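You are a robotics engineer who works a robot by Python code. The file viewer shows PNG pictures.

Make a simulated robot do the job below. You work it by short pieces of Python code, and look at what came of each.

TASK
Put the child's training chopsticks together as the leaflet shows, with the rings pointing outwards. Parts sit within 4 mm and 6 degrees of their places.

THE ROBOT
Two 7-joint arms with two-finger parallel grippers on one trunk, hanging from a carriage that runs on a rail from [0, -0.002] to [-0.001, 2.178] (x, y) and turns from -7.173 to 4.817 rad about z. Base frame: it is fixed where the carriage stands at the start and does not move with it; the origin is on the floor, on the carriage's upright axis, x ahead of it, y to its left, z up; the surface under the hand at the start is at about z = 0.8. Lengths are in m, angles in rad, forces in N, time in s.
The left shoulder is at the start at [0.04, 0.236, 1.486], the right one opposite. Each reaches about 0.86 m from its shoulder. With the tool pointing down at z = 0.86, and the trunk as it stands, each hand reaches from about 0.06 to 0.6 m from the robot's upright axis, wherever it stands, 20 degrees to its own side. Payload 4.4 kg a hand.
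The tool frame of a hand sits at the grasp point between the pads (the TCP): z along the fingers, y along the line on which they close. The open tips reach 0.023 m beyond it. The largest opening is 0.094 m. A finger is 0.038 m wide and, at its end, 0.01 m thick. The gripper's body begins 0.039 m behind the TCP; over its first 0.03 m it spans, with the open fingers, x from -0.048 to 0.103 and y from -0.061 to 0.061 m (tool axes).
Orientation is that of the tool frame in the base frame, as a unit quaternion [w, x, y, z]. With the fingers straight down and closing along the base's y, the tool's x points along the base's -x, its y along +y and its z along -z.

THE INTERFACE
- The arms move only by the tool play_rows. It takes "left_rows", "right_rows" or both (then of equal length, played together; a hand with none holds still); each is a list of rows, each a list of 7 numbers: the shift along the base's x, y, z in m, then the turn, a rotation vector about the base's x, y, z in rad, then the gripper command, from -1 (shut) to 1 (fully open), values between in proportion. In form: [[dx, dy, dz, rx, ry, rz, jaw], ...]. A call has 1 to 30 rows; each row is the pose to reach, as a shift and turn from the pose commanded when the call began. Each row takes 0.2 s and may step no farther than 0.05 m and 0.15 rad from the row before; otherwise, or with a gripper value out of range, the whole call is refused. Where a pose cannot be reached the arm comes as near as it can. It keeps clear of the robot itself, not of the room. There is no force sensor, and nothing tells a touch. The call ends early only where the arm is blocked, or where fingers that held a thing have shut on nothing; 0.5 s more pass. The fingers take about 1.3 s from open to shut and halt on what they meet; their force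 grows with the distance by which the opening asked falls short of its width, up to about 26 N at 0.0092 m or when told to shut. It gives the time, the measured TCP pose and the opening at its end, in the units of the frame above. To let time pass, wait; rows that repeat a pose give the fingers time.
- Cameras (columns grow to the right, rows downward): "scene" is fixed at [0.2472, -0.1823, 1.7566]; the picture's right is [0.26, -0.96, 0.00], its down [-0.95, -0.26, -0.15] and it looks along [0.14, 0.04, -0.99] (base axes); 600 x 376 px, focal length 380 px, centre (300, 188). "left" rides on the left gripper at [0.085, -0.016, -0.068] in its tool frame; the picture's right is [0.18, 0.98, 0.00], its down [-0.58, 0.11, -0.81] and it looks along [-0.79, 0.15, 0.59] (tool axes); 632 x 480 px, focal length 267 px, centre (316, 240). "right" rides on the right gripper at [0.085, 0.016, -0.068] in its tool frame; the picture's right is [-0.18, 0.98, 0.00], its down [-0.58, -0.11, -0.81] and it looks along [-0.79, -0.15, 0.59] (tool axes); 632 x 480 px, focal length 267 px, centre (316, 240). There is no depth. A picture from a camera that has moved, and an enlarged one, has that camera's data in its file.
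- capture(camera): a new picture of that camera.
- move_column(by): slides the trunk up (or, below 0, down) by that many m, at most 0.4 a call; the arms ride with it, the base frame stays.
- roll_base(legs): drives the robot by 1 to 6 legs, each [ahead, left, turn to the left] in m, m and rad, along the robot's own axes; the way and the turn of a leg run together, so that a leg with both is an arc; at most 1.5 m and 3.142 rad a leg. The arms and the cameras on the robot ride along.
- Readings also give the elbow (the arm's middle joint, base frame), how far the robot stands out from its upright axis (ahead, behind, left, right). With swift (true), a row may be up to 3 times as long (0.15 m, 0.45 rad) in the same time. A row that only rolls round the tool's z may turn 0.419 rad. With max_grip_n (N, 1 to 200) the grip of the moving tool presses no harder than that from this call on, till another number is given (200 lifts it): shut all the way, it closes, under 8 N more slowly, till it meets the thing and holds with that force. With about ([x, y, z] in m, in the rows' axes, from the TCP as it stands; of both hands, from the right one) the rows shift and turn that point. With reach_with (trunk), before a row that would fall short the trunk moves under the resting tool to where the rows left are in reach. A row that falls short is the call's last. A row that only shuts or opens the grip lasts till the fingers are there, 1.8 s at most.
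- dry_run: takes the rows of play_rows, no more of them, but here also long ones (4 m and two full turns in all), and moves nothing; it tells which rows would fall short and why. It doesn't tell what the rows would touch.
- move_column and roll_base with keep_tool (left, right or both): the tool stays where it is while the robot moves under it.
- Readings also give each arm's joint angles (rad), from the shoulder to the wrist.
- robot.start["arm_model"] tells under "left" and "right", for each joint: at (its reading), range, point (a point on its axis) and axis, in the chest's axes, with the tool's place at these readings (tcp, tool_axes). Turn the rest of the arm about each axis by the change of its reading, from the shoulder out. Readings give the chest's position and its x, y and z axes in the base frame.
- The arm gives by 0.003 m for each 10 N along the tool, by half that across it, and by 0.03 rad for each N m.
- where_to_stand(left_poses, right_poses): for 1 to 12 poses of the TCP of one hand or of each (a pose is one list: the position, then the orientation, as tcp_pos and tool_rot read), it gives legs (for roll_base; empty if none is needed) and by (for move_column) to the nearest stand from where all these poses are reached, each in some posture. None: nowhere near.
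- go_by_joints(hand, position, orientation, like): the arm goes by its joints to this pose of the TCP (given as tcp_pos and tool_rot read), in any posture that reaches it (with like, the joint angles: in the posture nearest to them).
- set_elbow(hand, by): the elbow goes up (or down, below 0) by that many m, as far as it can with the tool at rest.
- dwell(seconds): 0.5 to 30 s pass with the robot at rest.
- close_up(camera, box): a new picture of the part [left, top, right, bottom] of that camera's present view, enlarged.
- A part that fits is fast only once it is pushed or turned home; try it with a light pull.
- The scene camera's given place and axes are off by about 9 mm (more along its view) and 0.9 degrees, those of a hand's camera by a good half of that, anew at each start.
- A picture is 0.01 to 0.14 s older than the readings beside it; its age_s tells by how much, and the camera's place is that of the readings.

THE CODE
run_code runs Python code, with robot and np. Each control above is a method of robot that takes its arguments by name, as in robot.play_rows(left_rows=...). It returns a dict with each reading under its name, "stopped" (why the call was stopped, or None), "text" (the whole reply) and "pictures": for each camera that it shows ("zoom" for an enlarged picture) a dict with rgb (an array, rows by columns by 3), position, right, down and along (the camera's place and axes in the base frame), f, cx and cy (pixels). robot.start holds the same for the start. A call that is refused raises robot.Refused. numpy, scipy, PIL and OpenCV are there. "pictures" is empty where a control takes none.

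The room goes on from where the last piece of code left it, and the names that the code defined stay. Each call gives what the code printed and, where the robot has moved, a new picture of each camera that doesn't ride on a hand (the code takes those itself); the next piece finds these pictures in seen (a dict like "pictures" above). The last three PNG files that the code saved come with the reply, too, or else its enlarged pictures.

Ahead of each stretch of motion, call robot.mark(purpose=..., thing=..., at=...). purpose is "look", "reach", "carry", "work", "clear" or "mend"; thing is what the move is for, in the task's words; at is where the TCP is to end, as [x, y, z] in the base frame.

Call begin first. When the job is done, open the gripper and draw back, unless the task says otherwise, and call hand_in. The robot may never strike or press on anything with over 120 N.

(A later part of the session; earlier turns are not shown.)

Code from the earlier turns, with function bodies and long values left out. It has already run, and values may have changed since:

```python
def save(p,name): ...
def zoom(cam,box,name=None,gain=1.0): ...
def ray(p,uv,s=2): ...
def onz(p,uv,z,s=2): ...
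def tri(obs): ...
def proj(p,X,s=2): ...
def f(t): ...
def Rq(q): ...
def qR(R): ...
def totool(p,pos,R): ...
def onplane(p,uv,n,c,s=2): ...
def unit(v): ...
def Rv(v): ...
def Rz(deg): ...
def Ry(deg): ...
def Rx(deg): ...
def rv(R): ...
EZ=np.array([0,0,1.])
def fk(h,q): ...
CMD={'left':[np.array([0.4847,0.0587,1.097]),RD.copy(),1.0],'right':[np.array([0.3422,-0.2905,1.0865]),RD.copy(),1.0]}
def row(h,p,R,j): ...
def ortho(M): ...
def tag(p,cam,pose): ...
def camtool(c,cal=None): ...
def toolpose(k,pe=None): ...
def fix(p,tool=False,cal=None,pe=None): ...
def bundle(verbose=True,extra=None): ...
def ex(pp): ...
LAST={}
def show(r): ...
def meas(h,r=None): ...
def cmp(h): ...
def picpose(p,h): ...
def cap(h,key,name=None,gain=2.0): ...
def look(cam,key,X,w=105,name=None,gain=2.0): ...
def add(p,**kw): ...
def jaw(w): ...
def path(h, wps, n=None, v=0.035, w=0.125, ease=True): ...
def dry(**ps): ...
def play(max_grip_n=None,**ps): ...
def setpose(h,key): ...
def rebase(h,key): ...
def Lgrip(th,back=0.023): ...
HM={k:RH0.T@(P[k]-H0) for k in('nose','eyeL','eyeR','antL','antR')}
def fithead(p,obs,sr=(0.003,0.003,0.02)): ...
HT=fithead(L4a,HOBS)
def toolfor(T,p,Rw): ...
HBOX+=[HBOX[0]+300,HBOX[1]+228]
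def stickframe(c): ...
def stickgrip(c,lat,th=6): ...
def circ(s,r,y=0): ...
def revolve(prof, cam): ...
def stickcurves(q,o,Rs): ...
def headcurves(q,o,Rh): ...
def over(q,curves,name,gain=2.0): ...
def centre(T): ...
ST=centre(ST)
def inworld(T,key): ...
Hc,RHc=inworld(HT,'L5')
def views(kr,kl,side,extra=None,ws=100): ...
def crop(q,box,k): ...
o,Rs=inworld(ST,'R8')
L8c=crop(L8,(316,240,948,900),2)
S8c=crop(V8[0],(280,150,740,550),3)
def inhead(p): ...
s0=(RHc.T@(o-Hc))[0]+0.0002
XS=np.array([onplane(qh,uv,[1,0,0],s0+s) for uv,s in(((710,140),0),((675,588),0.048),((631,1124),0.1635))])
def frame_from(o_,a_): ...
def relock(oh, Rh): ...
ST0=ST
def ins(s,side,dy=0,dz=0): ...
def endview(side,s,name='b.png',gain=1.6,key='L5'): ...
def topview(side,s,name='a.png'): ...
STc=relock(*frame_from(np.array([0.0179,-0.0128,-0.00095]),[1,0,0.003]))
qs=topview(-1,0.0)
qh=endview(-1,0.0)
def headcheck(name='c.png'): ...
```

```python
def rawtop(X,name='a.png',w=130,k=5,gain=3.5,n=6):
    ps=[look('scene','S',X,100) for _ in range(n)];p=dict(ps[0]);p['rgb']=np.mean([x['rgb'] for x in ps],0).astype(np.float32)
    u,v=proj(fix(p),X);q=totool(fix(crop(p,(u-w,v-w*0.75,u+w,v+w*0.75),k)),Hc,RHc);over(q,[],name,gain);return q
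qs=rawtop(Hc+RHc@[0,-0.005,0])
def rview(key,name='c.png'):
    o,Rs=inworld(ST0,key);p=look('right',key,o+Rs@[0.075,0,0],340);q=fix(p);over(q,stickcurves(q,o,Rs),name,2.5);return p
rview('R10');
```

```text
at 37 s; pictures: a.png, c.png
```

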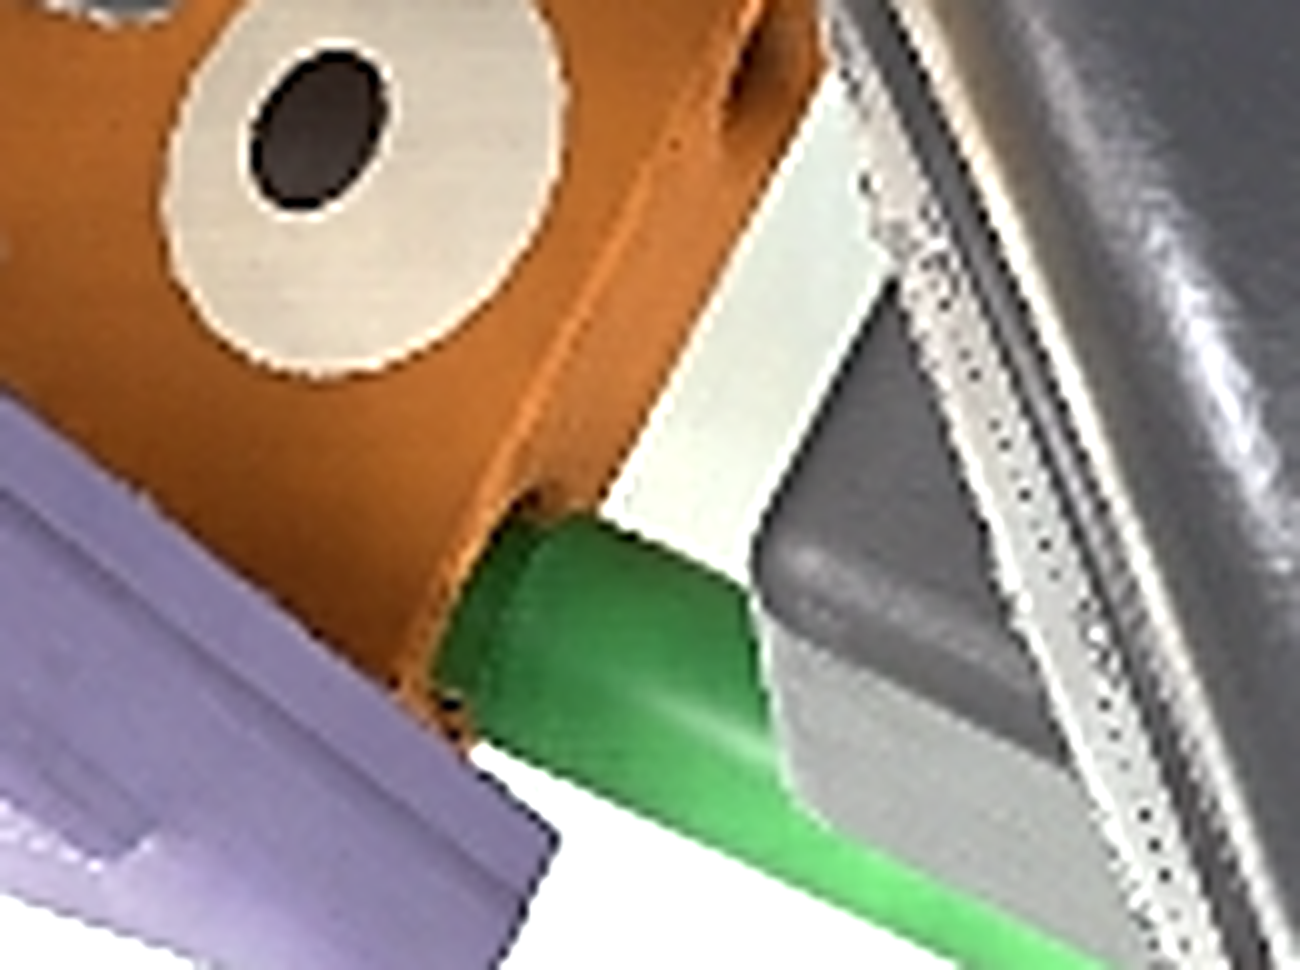

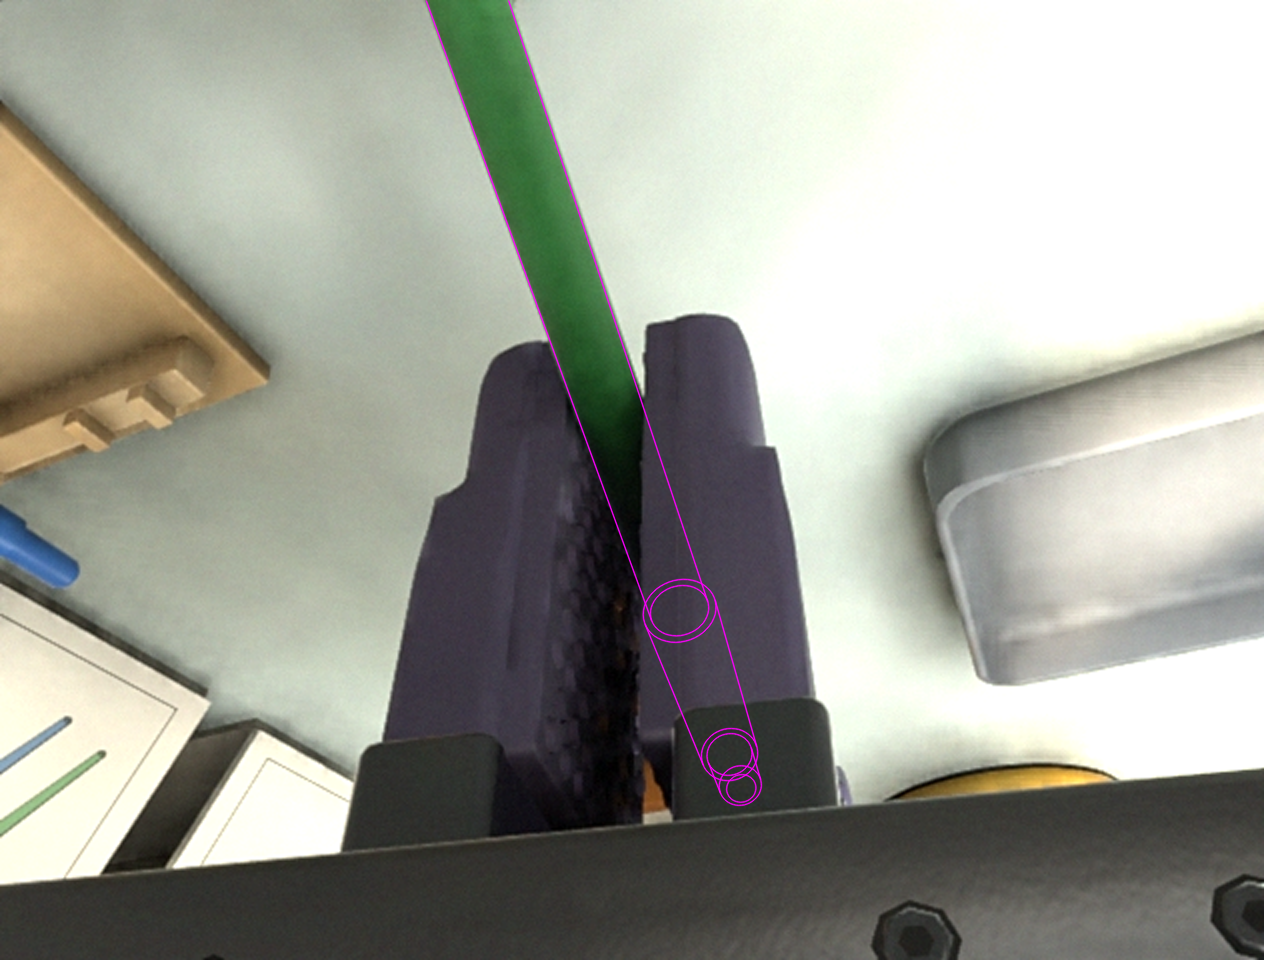

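```python
robot.mark(purpose='work',thing='green chopstick',at=ins(-0.009,-1)[0].tolist())
r=play(right=[ins(-0.0065,-1,0,-0.0004),ins(-0.009,-1,0,-0.0006)])
qs=rawtop(Hc+RHc@[0,-0.005,0]);qh=endview(-1,0.0);headcheck();
```

```text
time: 38.3
left_tcp_pos: [0.4735, 0.0408, 0.904]
left_tool_rot: [0.151, 0.747, 0.621, -0.183]
left_opening: 0.0432
left_joint angles: [0.469, -0.133, -0.682, 0.962, 0.658, -1.244, -1.274]
left_elbow: [0.2201, 0.2849, 1.1287]
right_tcp_pos: [0.4439, -0.0439, 0.8963]
right_tool_rot: [0.036, -0.637, 0.77, 0.035]
right_opening: 0.0064
right_joint angles: [0.295, 0.41, -0.724, 1.497, 0.574, -1.4, -0.73]
right_elbow: [0.1797, -0.2487, 1.1141]
right joints allow a turn about the tool's z of: [2.967, -2.618]
trunk travel left (down, up): [-0.583, 0.187]
robot x, y, heading: [-0.0013, 0.1115, 0.048]
stands out: [0.543, 0.094, 0.299, 0.448]
chest position: [-0.0002, 0.1096, 1.4465]
chest axes: [[0.999, 0.0448, 0.0], [-0.0448, 0.999, 0.0], [0.0, 0.0, 1.0]]
left cmd [0.4725 0.0359 0.9046] fk-cmd [ 0.3702  3.6183 -0.9004] read-cmd [ 0.99    4.9315 -0.588 ] rot fk [ 0.0111 -0.0042 -0.002 ] rot read [ 0.0107 -0.0013 -0.0027]
right cmd [ 0.4456 -0.0406  0.8968] fk-cmd [-0.4401 -4.6601 -0.8674] read-cmd [-1.6514 -3.2522 -0.5406] rot fk [-0.0089  0.0079  0.0016] rot read [-0.0094  0.0095  0.0011]
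[array([670.7836,  45.3243]), array([594.133, 684.035]), array([ 513.8147, 1353.3077])]
at 38 s; pictures: scene, a.png, b.png, c.png
```

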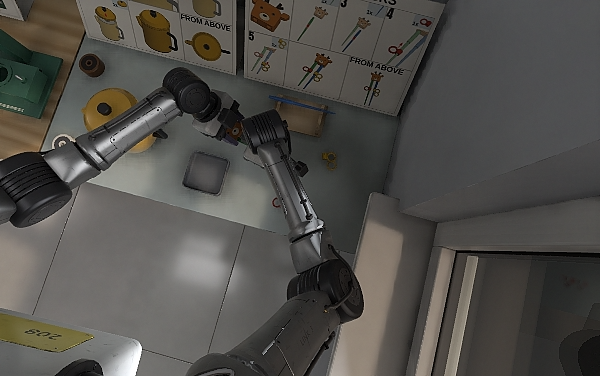

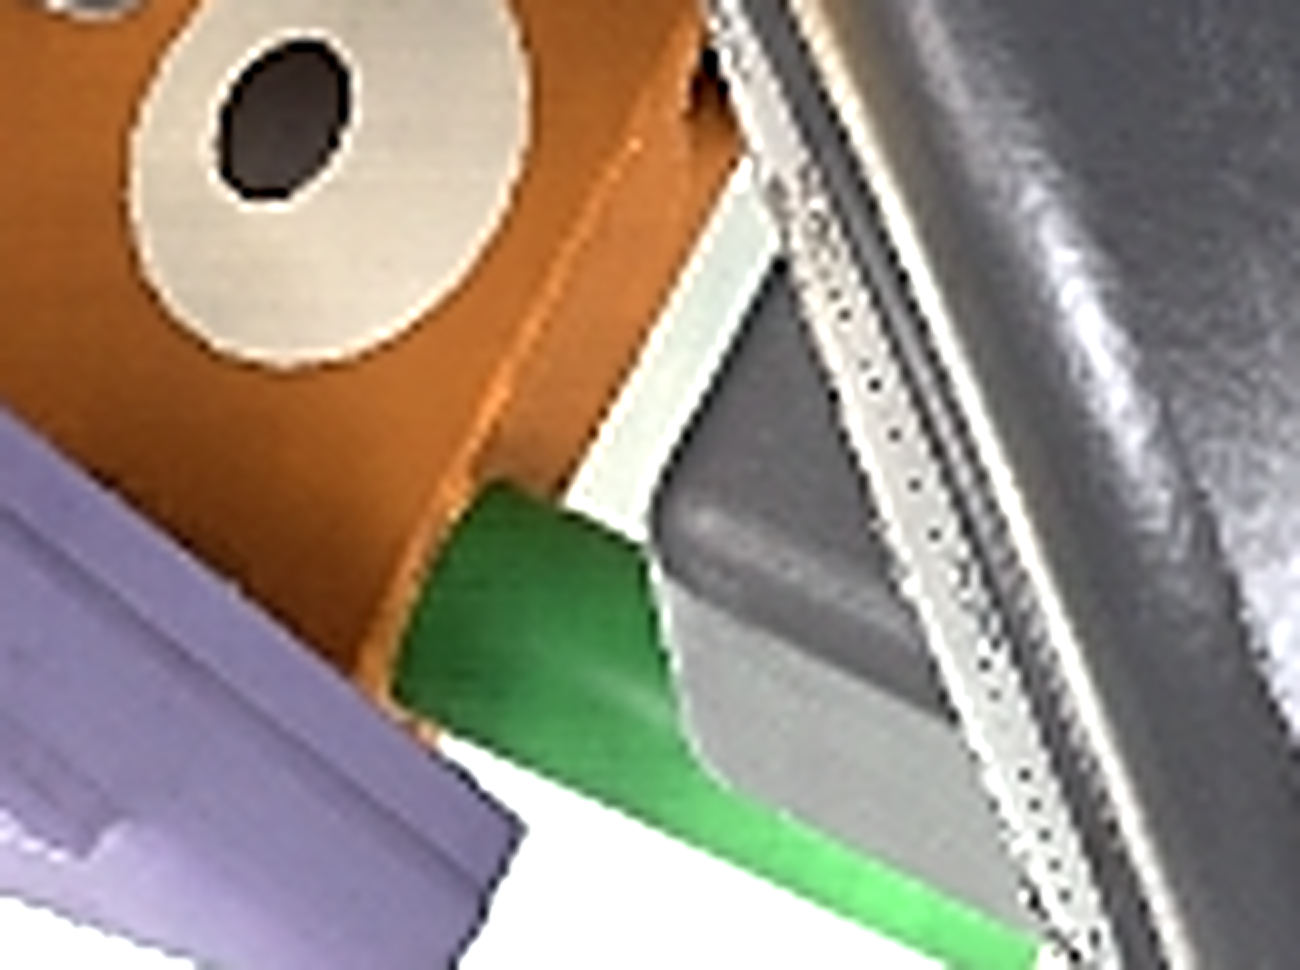

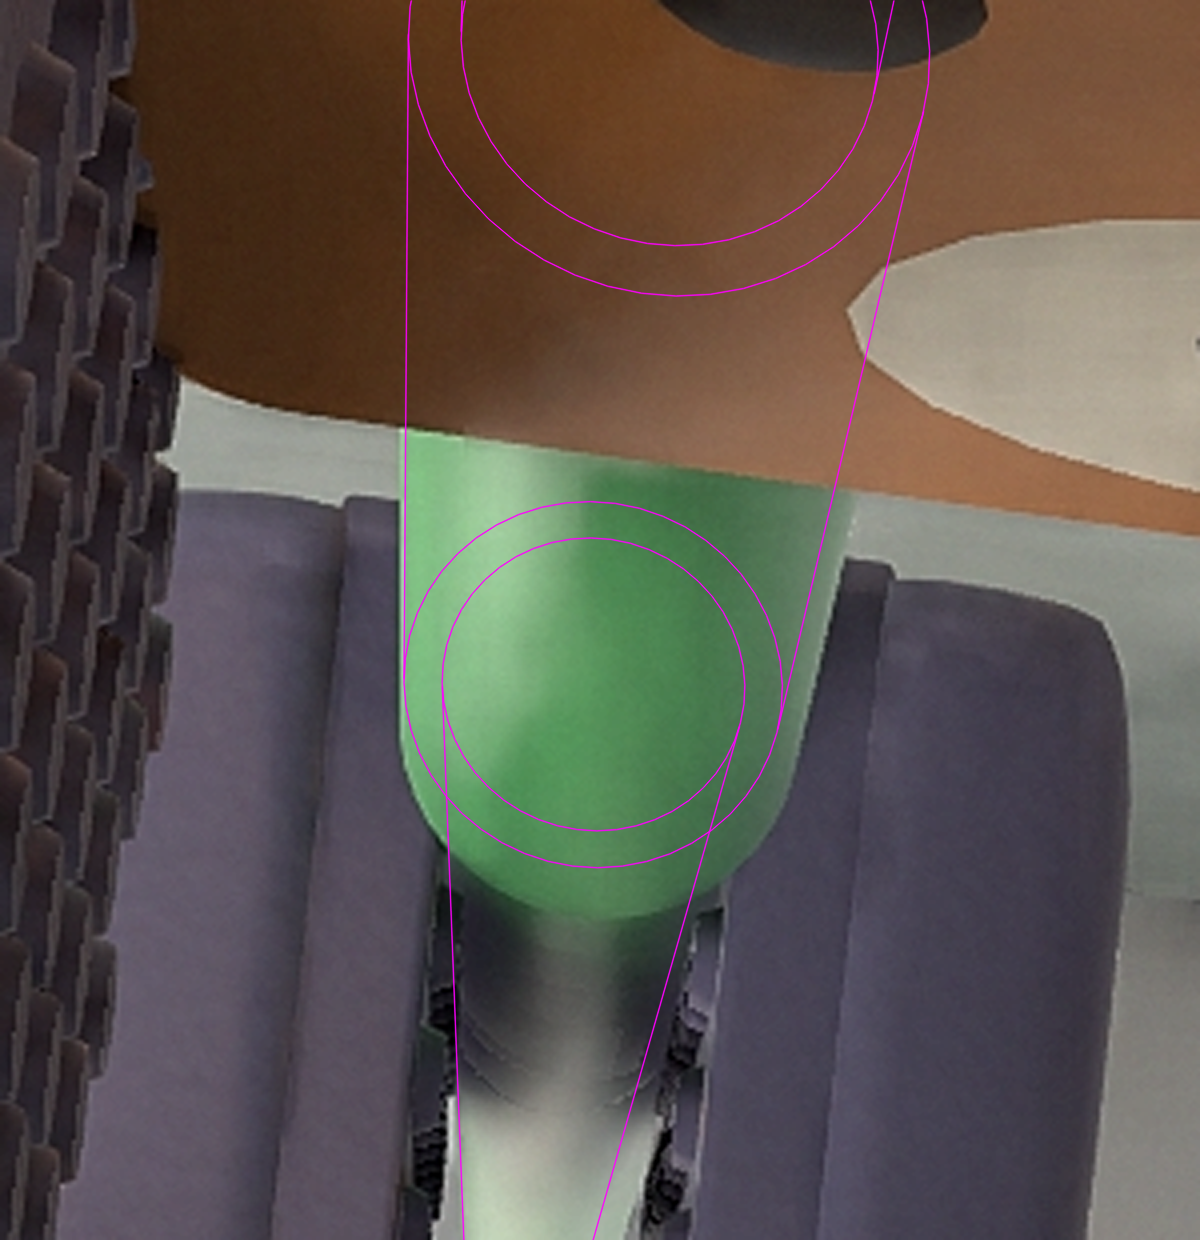

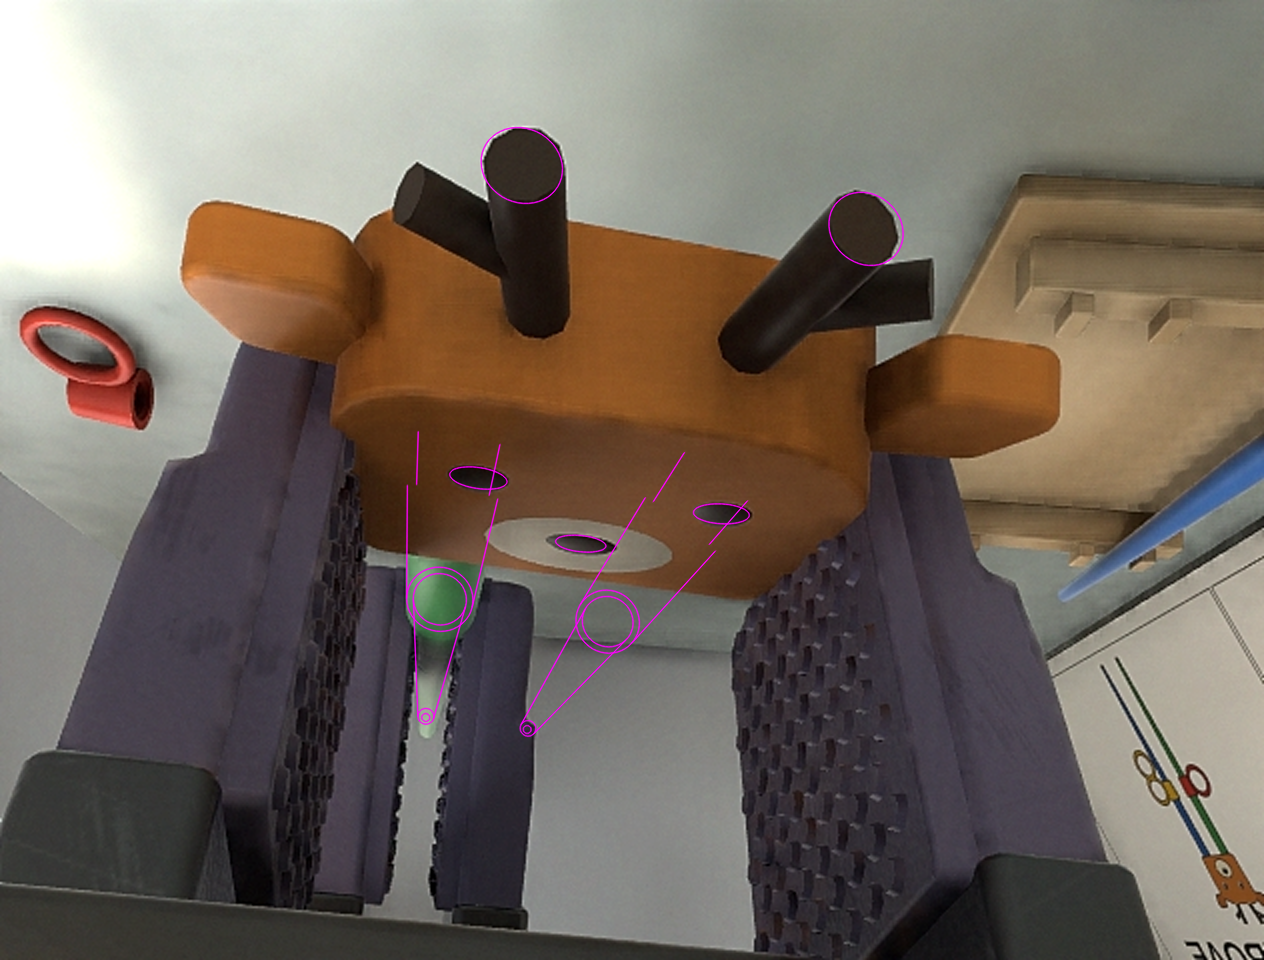

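```python
robot.mark(purpose='work',thing='green chopstick',at=ins(0.002,-1)[0].tolist())
r=play(right=[ins(-0.003,-1,0,-0.0006),ins(0.002,-1,0,-0.0006)])
qs=rawtop(Hc+RHc@[0,-0.005,0]);print(proj(qs,HM['nose']));qh=endview(-1,0.0);
```

```text
time: 39.1
left_tcp_pos: [0.4722, 0.0342, 0.905]
left_tool_rot: [0.155, 0.746, 0.621, -0.186]
left_opening: 0.0432
left_joint angles: [0.468, -0.14, -0.681, 0.958, 0.663, -1.239, -1.272]
left_elbow: [0.2212, 0.2844, 1.1304]
right_tcp_pos: [0.4436, -0.0498, 0.896]
right_tool_rot: [0.04, -0.637, 0.769, 0.038]
right_opening: 0.0064
right_joint angles: [0.288, 0.424, -0.719, 1.506, 0.588, -1.393, -0.738]
right_elbow: [0.1756, -0.2531, 1.1174]
right joints allow a turn about the tool's z of: [2.967, -2.618]
trunk travel left (down, up): [-0.583, 0.187]
robot x, y, heading: [-0.0013, 0.1115, 0.048]
stands out: [0.541, 0.094, 0.299, 0.453]
chest position: [-0.0002, 0.1095, 1.4465]
chest axes: [[0.999, 0.0448, -0.0001], [-0.0448, 0.999, -0.0001], [0.0001, 0.0001, 1.0]]
left cmd [0.4725 0.0359 0.9046] fk-cmd [-0.9811 -1.4356 -0.1473] read-cmd [-0.31   -1.6685  0.412 ] rot fk [ 0.0004 -0.0003  0.0013] rot read [ 0.0007 -0.0014 -0.0009]
right cmd [ 0.4435 -0.0515  0.8969] fk-cmd [-0.2967  0.6574 -0.7019] read-cmd [ 0.0625  1.6619 -0.8567] rot fk [-0.001   0.0086  0.0036] rot read [0.0003 0.0071 0.0024]
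[389.5311 182.1663]
[array([670.7836,  45.3243]), array([594.133, 684.035]), array([ 513.8147, 1353.3077])]
at 39 s; pictures: scene, a.png, b.png
```

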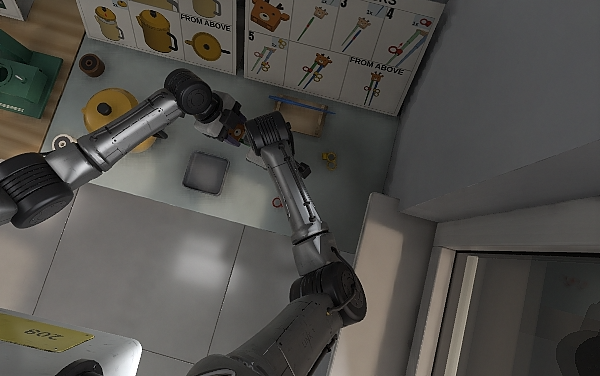

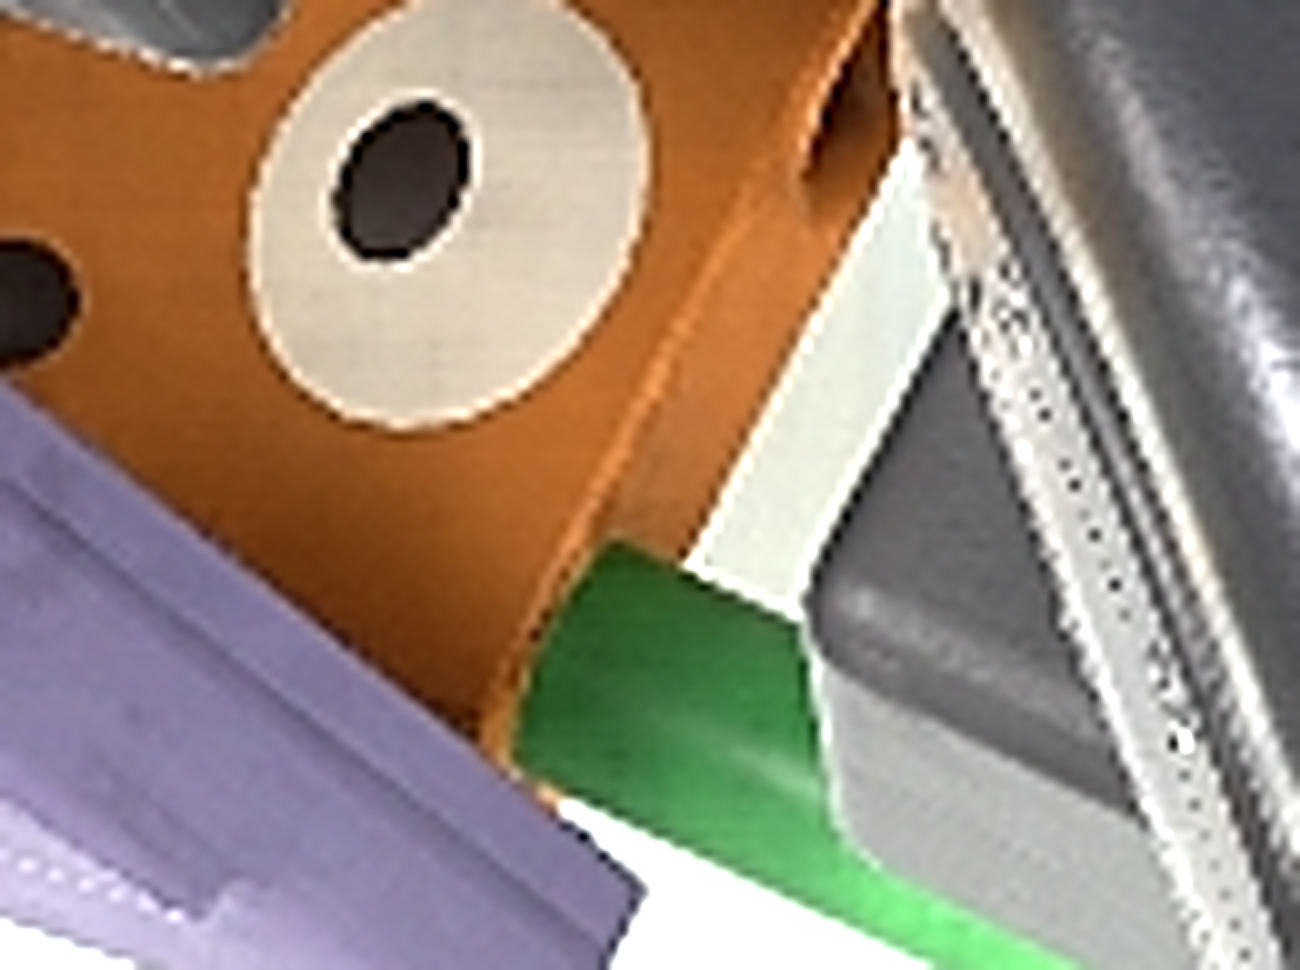

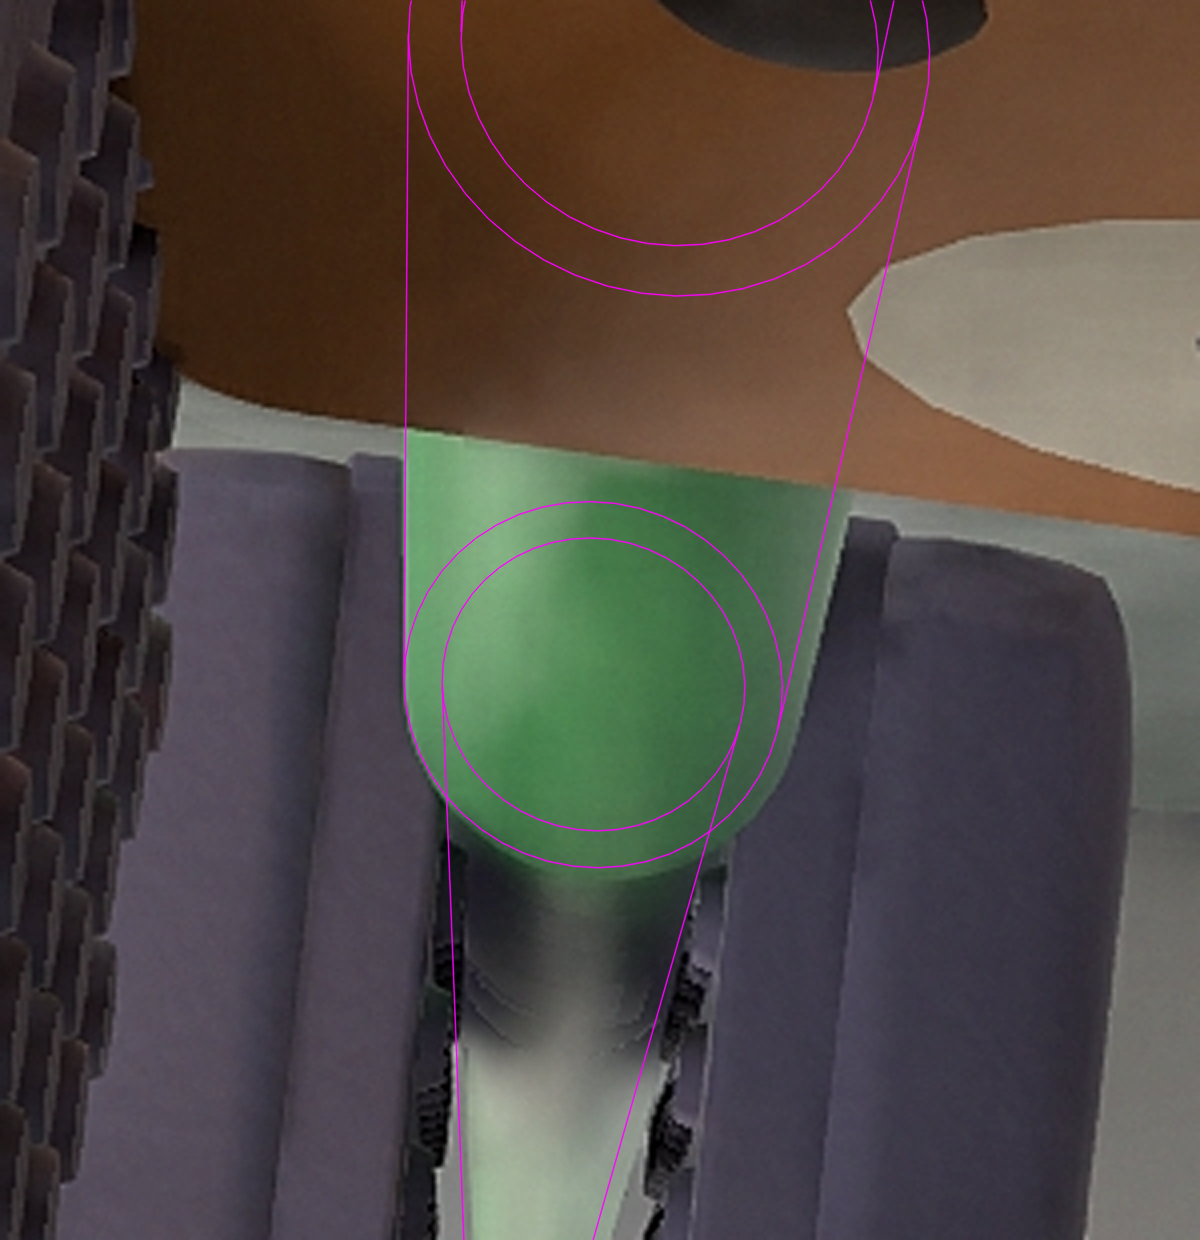

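```python
SP=[(-0.016,0.0028),(-0.0145,0.004),(0,0.004),(0,0.0052),(0.048,0.0052),(0.048,0.004),(0.163,0.002),(0.165,0.001)]
ob,Rb=stickframe('b');dB=np.array([-0.0017,0,0]);ob=ob+dB
pB,RB=stickgrip('b',12);pB=pB+dB
p0,R0_,_=ins(0.0005,-1,0,-0.0006);j=jaw(0.026)
robot.mark(purpose='clear',thing='green chopstick',at=(p0+0.022*EZ).tolist())
sv=CMD['right'];CMD['right']=[p0,R0_,j]
pr=path('right',[(p0+[0,-0.006,0.024],R0_,j),(np.array([0.50,-0.085,0.915]),Rv(0.45*rv(RB@R0_.T))@R0_,j),(pB-0.04*RB[:,2],RB,j),(pB,RB,j)],v=0.028)
CMD['right']=sv;print(len(pr),pB,dry(right=pr))
r=play(right=[(p0,R0_,j)])
robot.mark(purpose='reach',thing='blue chopstick',at=pB.tolist())
r=play(right=pr)
setpose('right','R11');setpose('left','L11')
R11=cap('right','R11');q=fix(R11);over(q,stickcurves(q,ob,Rb),'a.png')
L11=look('left','L11',ob+Rb@[0.03,0,0],190);q=fix(L11);over(q,stickcurves(q,ob,Rb),'b.png');headcheck();
```

```text
10 [ 0.6003 -0.0938  0.8349] every row is in reach
time: 39.8
left_tcp_pos: [0.4708, 0.0363, 0.9051]
left_tool_rot: [0.155, 0.745, 0.621, -0.187]
left_opening: 0.0432
left_joint angles: [0.468, -0.14, -0.681, 0.958, 0.665, -1.241, -1.274]
left_elbow: [0.2212, 0.2844, 1.1304]
right_tcp_pos: [0.4444, -0.0501, 0.8974]
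right_tool_rot: [0.04, -0.637, 0.769, 0.038]
right_opening: 0.0264
right_joint angles: [0.29, 0.422, -0.719, 1.503, 0.588, -1.393, -0.74]
right_elbow: [0.1807, -0.2506, 1.1201]
right joints allow a turn about the tool's z of: [2.967, -2.618]
trunk travel left (down, up): [-0.583, 0.187]
robot x, y, heading: [-0.0013, 0.1115, 0.048]
stands out: [0.541, 0.094, 0.299, 0.452]
chest position: [-0.0002, 0.1096, 1.4465]
chest axes: [[0.999, 0.0448, 0.0], [-0.0448, 0.999, 0.0], [0.0, 0.0, 1.0]]
left cmd [0.4725 0.0359 0.9046] fk-cmd [-1.3526 -1.38   -0.0151] read-cmd [-1.71    0.4315  0.512 ] rot fk [-0.0004  0.0013 -0.0011] rot read [-0.0009  0.0004  0.0001]
right cmd [ 0.4438 -0.05    0.8969] fk-cmd [ 0.3469 -0.0997 -0.6485] read-cmd [ 0.5879 -0.1128  0.5455] rot fk [-0.0006  0.0084  0.0047] rot read [0.0003 0.0071 0.0024]
time: 42.2
left_tcp_pos: [0.4709, 0.0362, 0.9052]
left_tool_rot: [0.155, 0.745, 0.621, -0.186]
left_opening: 0.0432
left_joint angles: [0.468, -0.14, -0.681, 0.958, 0.663, -1.239, -1.274]
left_elbow: [0.2212, 0.2844, 1.1304]
right_tcp_pos: [0.6006, -0.0935, 0.8359]
right_tool_rot: [-0.117, 0.706, -0.698, 0.029]
right_opening: 0.0264
right_joint angles: [0.646, 0.202, -0.723, 0.585, 0.716, -0.86, -1.372]
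right_elbow: [0.295, -0.1689, 1.1654]
right joints allow a turn about the tool's z of: [4.712, -1.745]
trunk travel left (down, up): [-0.583, 0.187]
robot x, y, heading: [-0.0013, 0.1115, 0.048]
stands out: [0.63, 0.094, 0.299, 0.366]
chest position: [-0.0002, 0.1096, 1.4465]
chest axes: [[0.999, 0.0447, 0.0], [-0.0447, 0.999, 0.0], [0.0, 0.0, 1.0]]
left cmd [0.4725 0.0359 0.9046] fk-cmd [-0.9357 -1.3274 -0.1089] read-cmd [-1.61    0.3315  0.612 ] rot fk [ 0.0004 -0.0013 -0.0006] rot read [ 0.0004 -0.0011  0.0004]
right cmd [ 0.6003 -0.0938  0.8349] fk-cmd [-0.1709  1.5621 -0.5733] read-cmd [0.2757 0.3168 0.9736] rot fk [-0.0012  0.0018  0.0034] rot read [-0.0035  0.0023  0.004 ]
R11 pose-cmd [-0.5571  0.9654  0.2106] [-0.0025  0.0022  0.0038]
L11 pose-cmd [-0.6102 -0.1094  0.5989] [-0.0006 -0.0004 -0.0001]
at 42 s; pictures: scene, a.png, b.png, c.png
```

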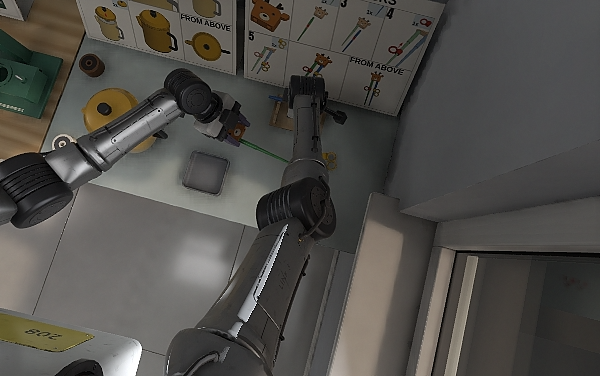

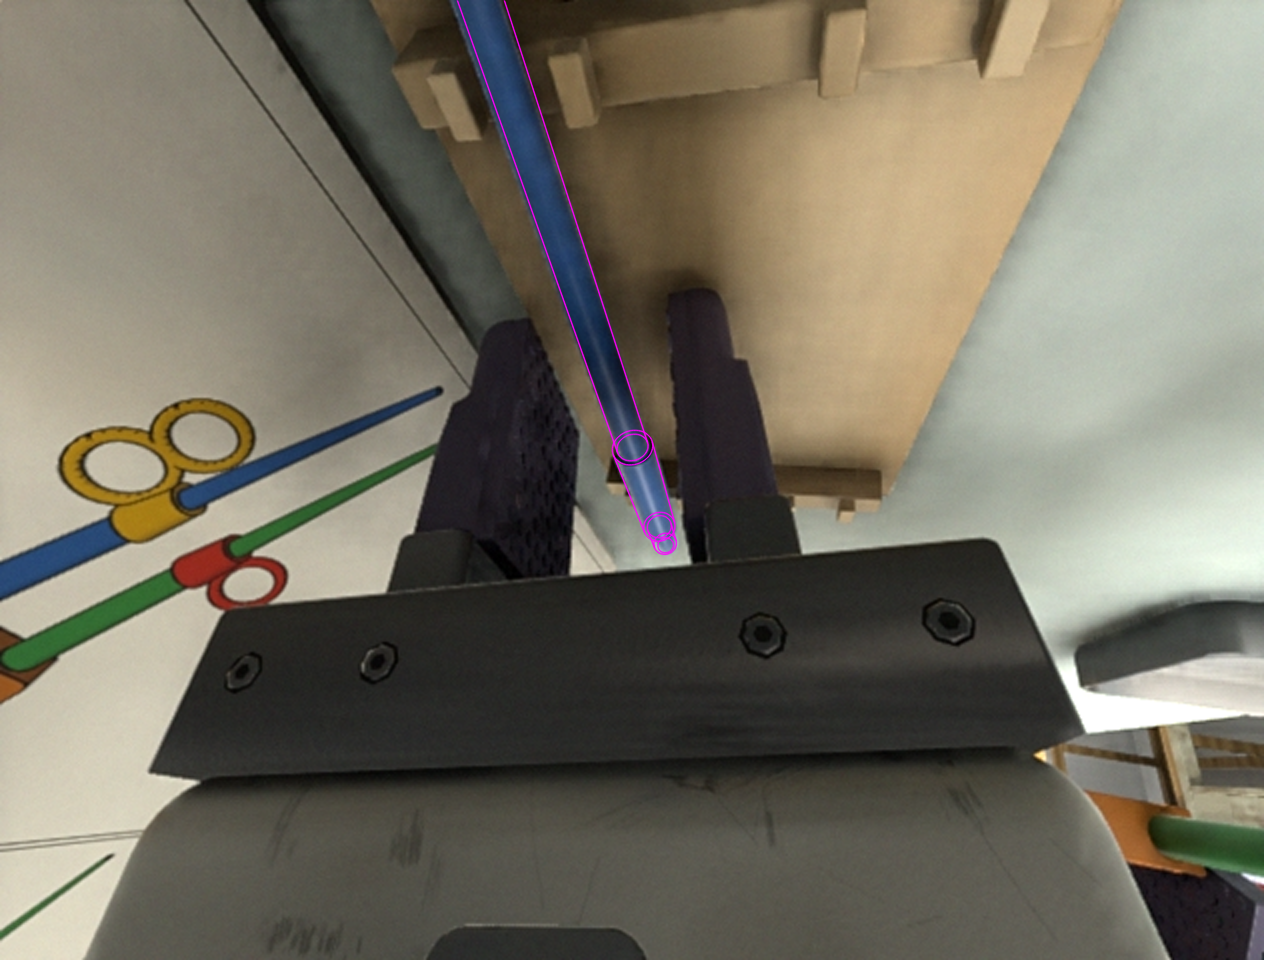

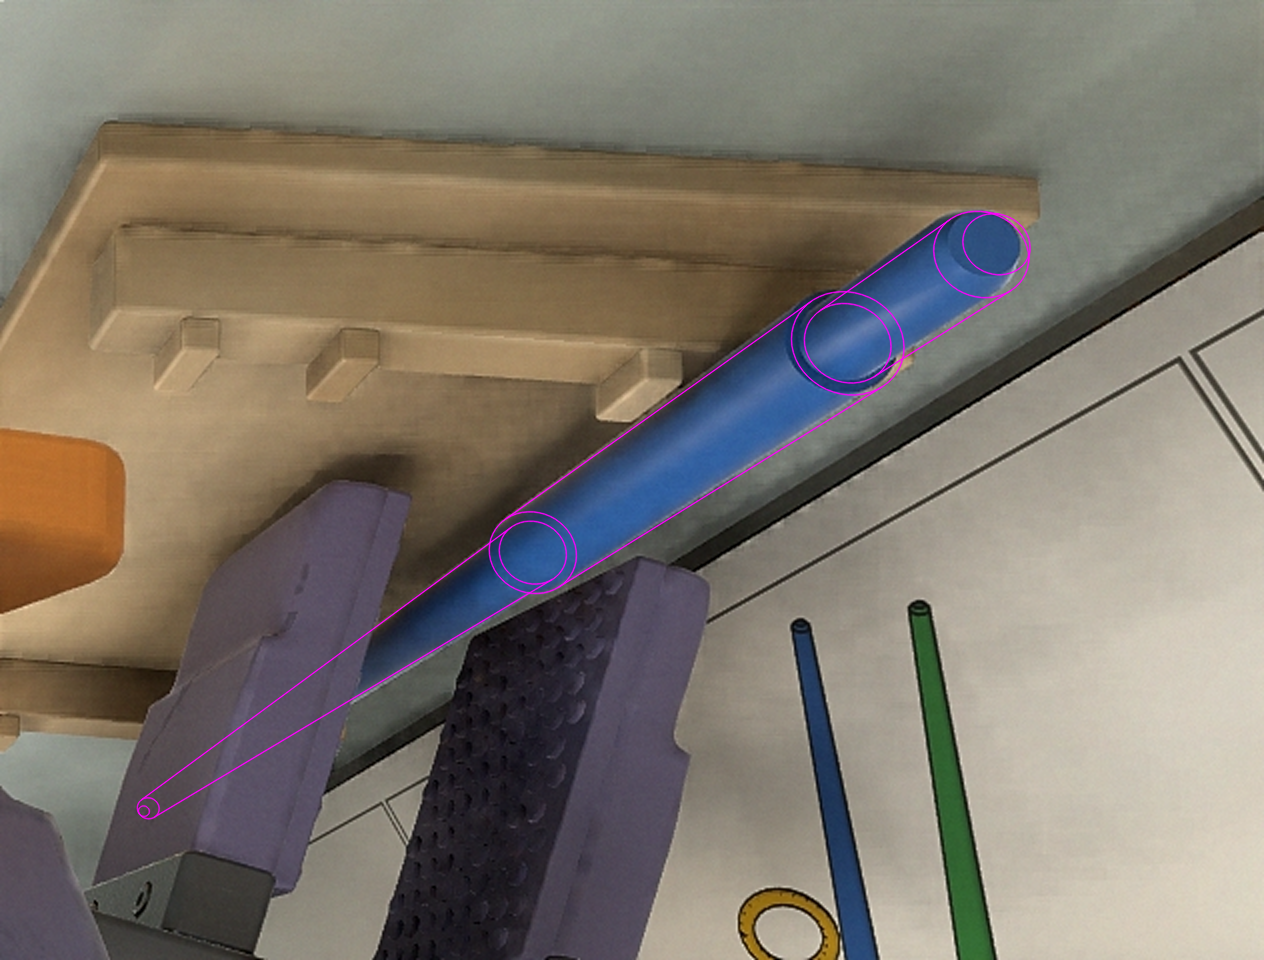

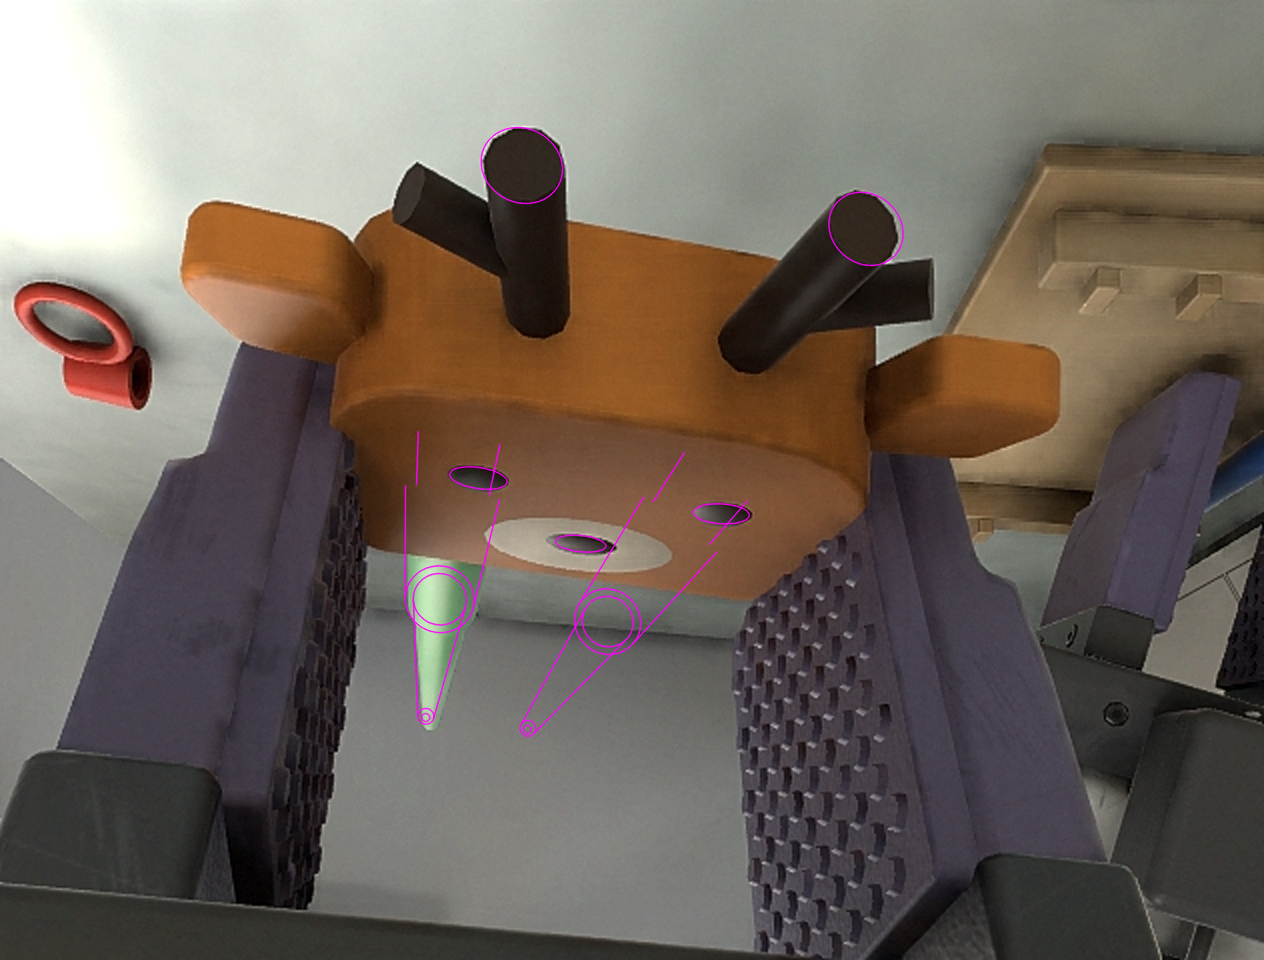

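```python
X=Hc+RHc@[0.09,-0.013,0];p=look('left','L5',X,105);u,v=proj(fix(p),X);QG=inhead(crop(p,(u-250,v-280,u+250,v+240),2));over(QG,[],'c.png',1.6)
robot.mark(purpose='reach',thing='blue chopstick',at=pB.tolist())
r=play(right=[(pB+[0.0006,-0.0004,0],RB,-1)])
setpose('right','R12');t,Rt=toolpose('R12');ST0=ST=centre([Rt.T@(ob-t),Rt.T@Rb]);print(ST,Rt.T@(ob-t))
STc=ST;c=CMD['right']
pr=path('right',[(c[0]+[-0.001,-0.002,0.03],c[1],-1),ins(0.056,1,0.035),ins(0.043,1,0.002),ins(0.028,1,0,0.001)],v=0.02);print(len(pr),dry(right=pr))
if 0.005<LAST['right_opening']<0.0075:
    robot.mark(purpose='carry',thing='blue chopstick',at=ins(0,1)[0].tolist())
    r=play(right=pr);setpose('right','R13')
    qs=topview(1,0.028);qh=endview(1,0.028)
```

```text
time: 43.2
left_tcp_pos: [0.471, 0.0362, 0.9052]
left_tool_rot: [0.155, 0.745, 0.621, -0.186]
left_opening: 0.0432
left_joint angles: [0.468, -0.14, -0.681, 0.958, 0.665, -1.239, -1.274]
left_elbow: [0.2212, 0.2844, 1.1304]
right_tcp_pos: [0.6005, -0.0937, 0.8359]
right_tool_rot: [-0.117, 0.706, -0.698, 0.029]
right_opening: 0.0062
right_joint angles: [0.646, 0.204, -0.724, 0.586, 0.716, -0.86, -1.372]
right_elbow: [0.2948, -0.1664, 1.1639]
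right joints allow a turn about the tool's z of: [4.712, -1.745]
trunk travel left (down, up): [-0.583, 0.187]
robot x, y, heading: [-0.0013, 0.1115, 0.048]
stands out: [0.63, 0.094, 0.299, 0.366]
chest position: [-0.0002, 0.1096, 1.4465]
chest axes: [[0.999, 0.0448, 0.0], [-0.0448, 0.999, 0.0], [0.0, 0.0, 1.0]]
left cmd [0.4725 0.0359 0.9046] fk-cmd [-1.0629 -1.5182  0.0292] read-cmd [-1.51    0.3315  0.612 ] rot fk [-0.0013 -0.0002 -0.0002] rot read [ 0.0004 -0.0011  0.0004]
right cmd [ 0.6009 -0.0942  0.8349] fk-cmd [-0.6045  0.7613 -0.4426] read-cmd [-0.4243  0.5168  0.9736] rot fk [-0.003   0.0012  0.0036] rot read [-0.0035  0.0023  0.004 ]
R12 pose-cmd [-1.1625  0.8268  0.2484] [-0.0033  0.0018  0.0039]
[array([-0.0695, -0.    ,  0.0238]), array([[ 0.9948,  0.    , -0.1021],
       [ 0.    , -1.    , -0.    ],
       [-0.1021,  0.    , -0.9948]])] [-0.0695 -0.0009  0.0238]
12 every row is in reach
time: 45.9
left_tcp_pos: [0.471, 0.0364, 0.9052]
left_tool_rot: [0.155, 0.746, 0.621, -0.186]
left_opening: 0.0432
left_joint angles: [0.468, -0.14, -0.681, 0.958, 0.663, -1.239, -1.274]
left_elbow: [0.2212, 0.2844, 1.1304]
right_tcp_pos: [0.4635, -0.0818, 0.897]
right_tool_rot: [0.037, -0.639, 0.767, 0.033]
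right_opening: 0.0064
right_joint angles: [0.323, 0.463, -0.707, 1.454, 0.634, -1.372, -0.796]
right_elbow: [0.1906, -0.2671, 1.1269]
right joints allow a turn about the tool's z of: [3.316, -2.618]
trunk travel left (down, up): [-0.583, 0.187]
robot x, y, heading: [-0.0013, 0.1115, 0.048]
stands out: [0.541, 0.094, 0.299, 0.467]
chest position: [-0.0002, 0.1097, 1.4465]
chest axes: [[0.999, 0.0448, 0.0], [-0.0448, 0.999, 0.0001], [0.0, -0.0001, 1.0]]
left cmd [0.4725 0.0359 0.9046] fk-cmd [-0.9294 -1.1261 -0.1174] read-cmd [-1.51    0.5315  0.612 ] rot fk [ 0.0005 -0.0013 -0.0005] rot read [ 0.0007 -0.0014 -0.0009]
right cmd [ 0.4638 -0.0819  0.8989] fk-cmd [-0.5736 -0.8992 -1.8261] read-cmd [-0.3251  0.0988 -1.9378] rot fk [-0.0033  0.0033  0.0007] rot read [-0.001   0.0031  0.0027]
R13 pose-cmd [-0.6782 -0.161  -1.5451] [-0.0022  0.0032  0.0015]
[array([865.5039, 247.2776]), array([561.3683, 654.4913]), array([ 201.802 , 1135.9226])]
at 46 s; pictures: scene, c.png, a.png, b.png
```

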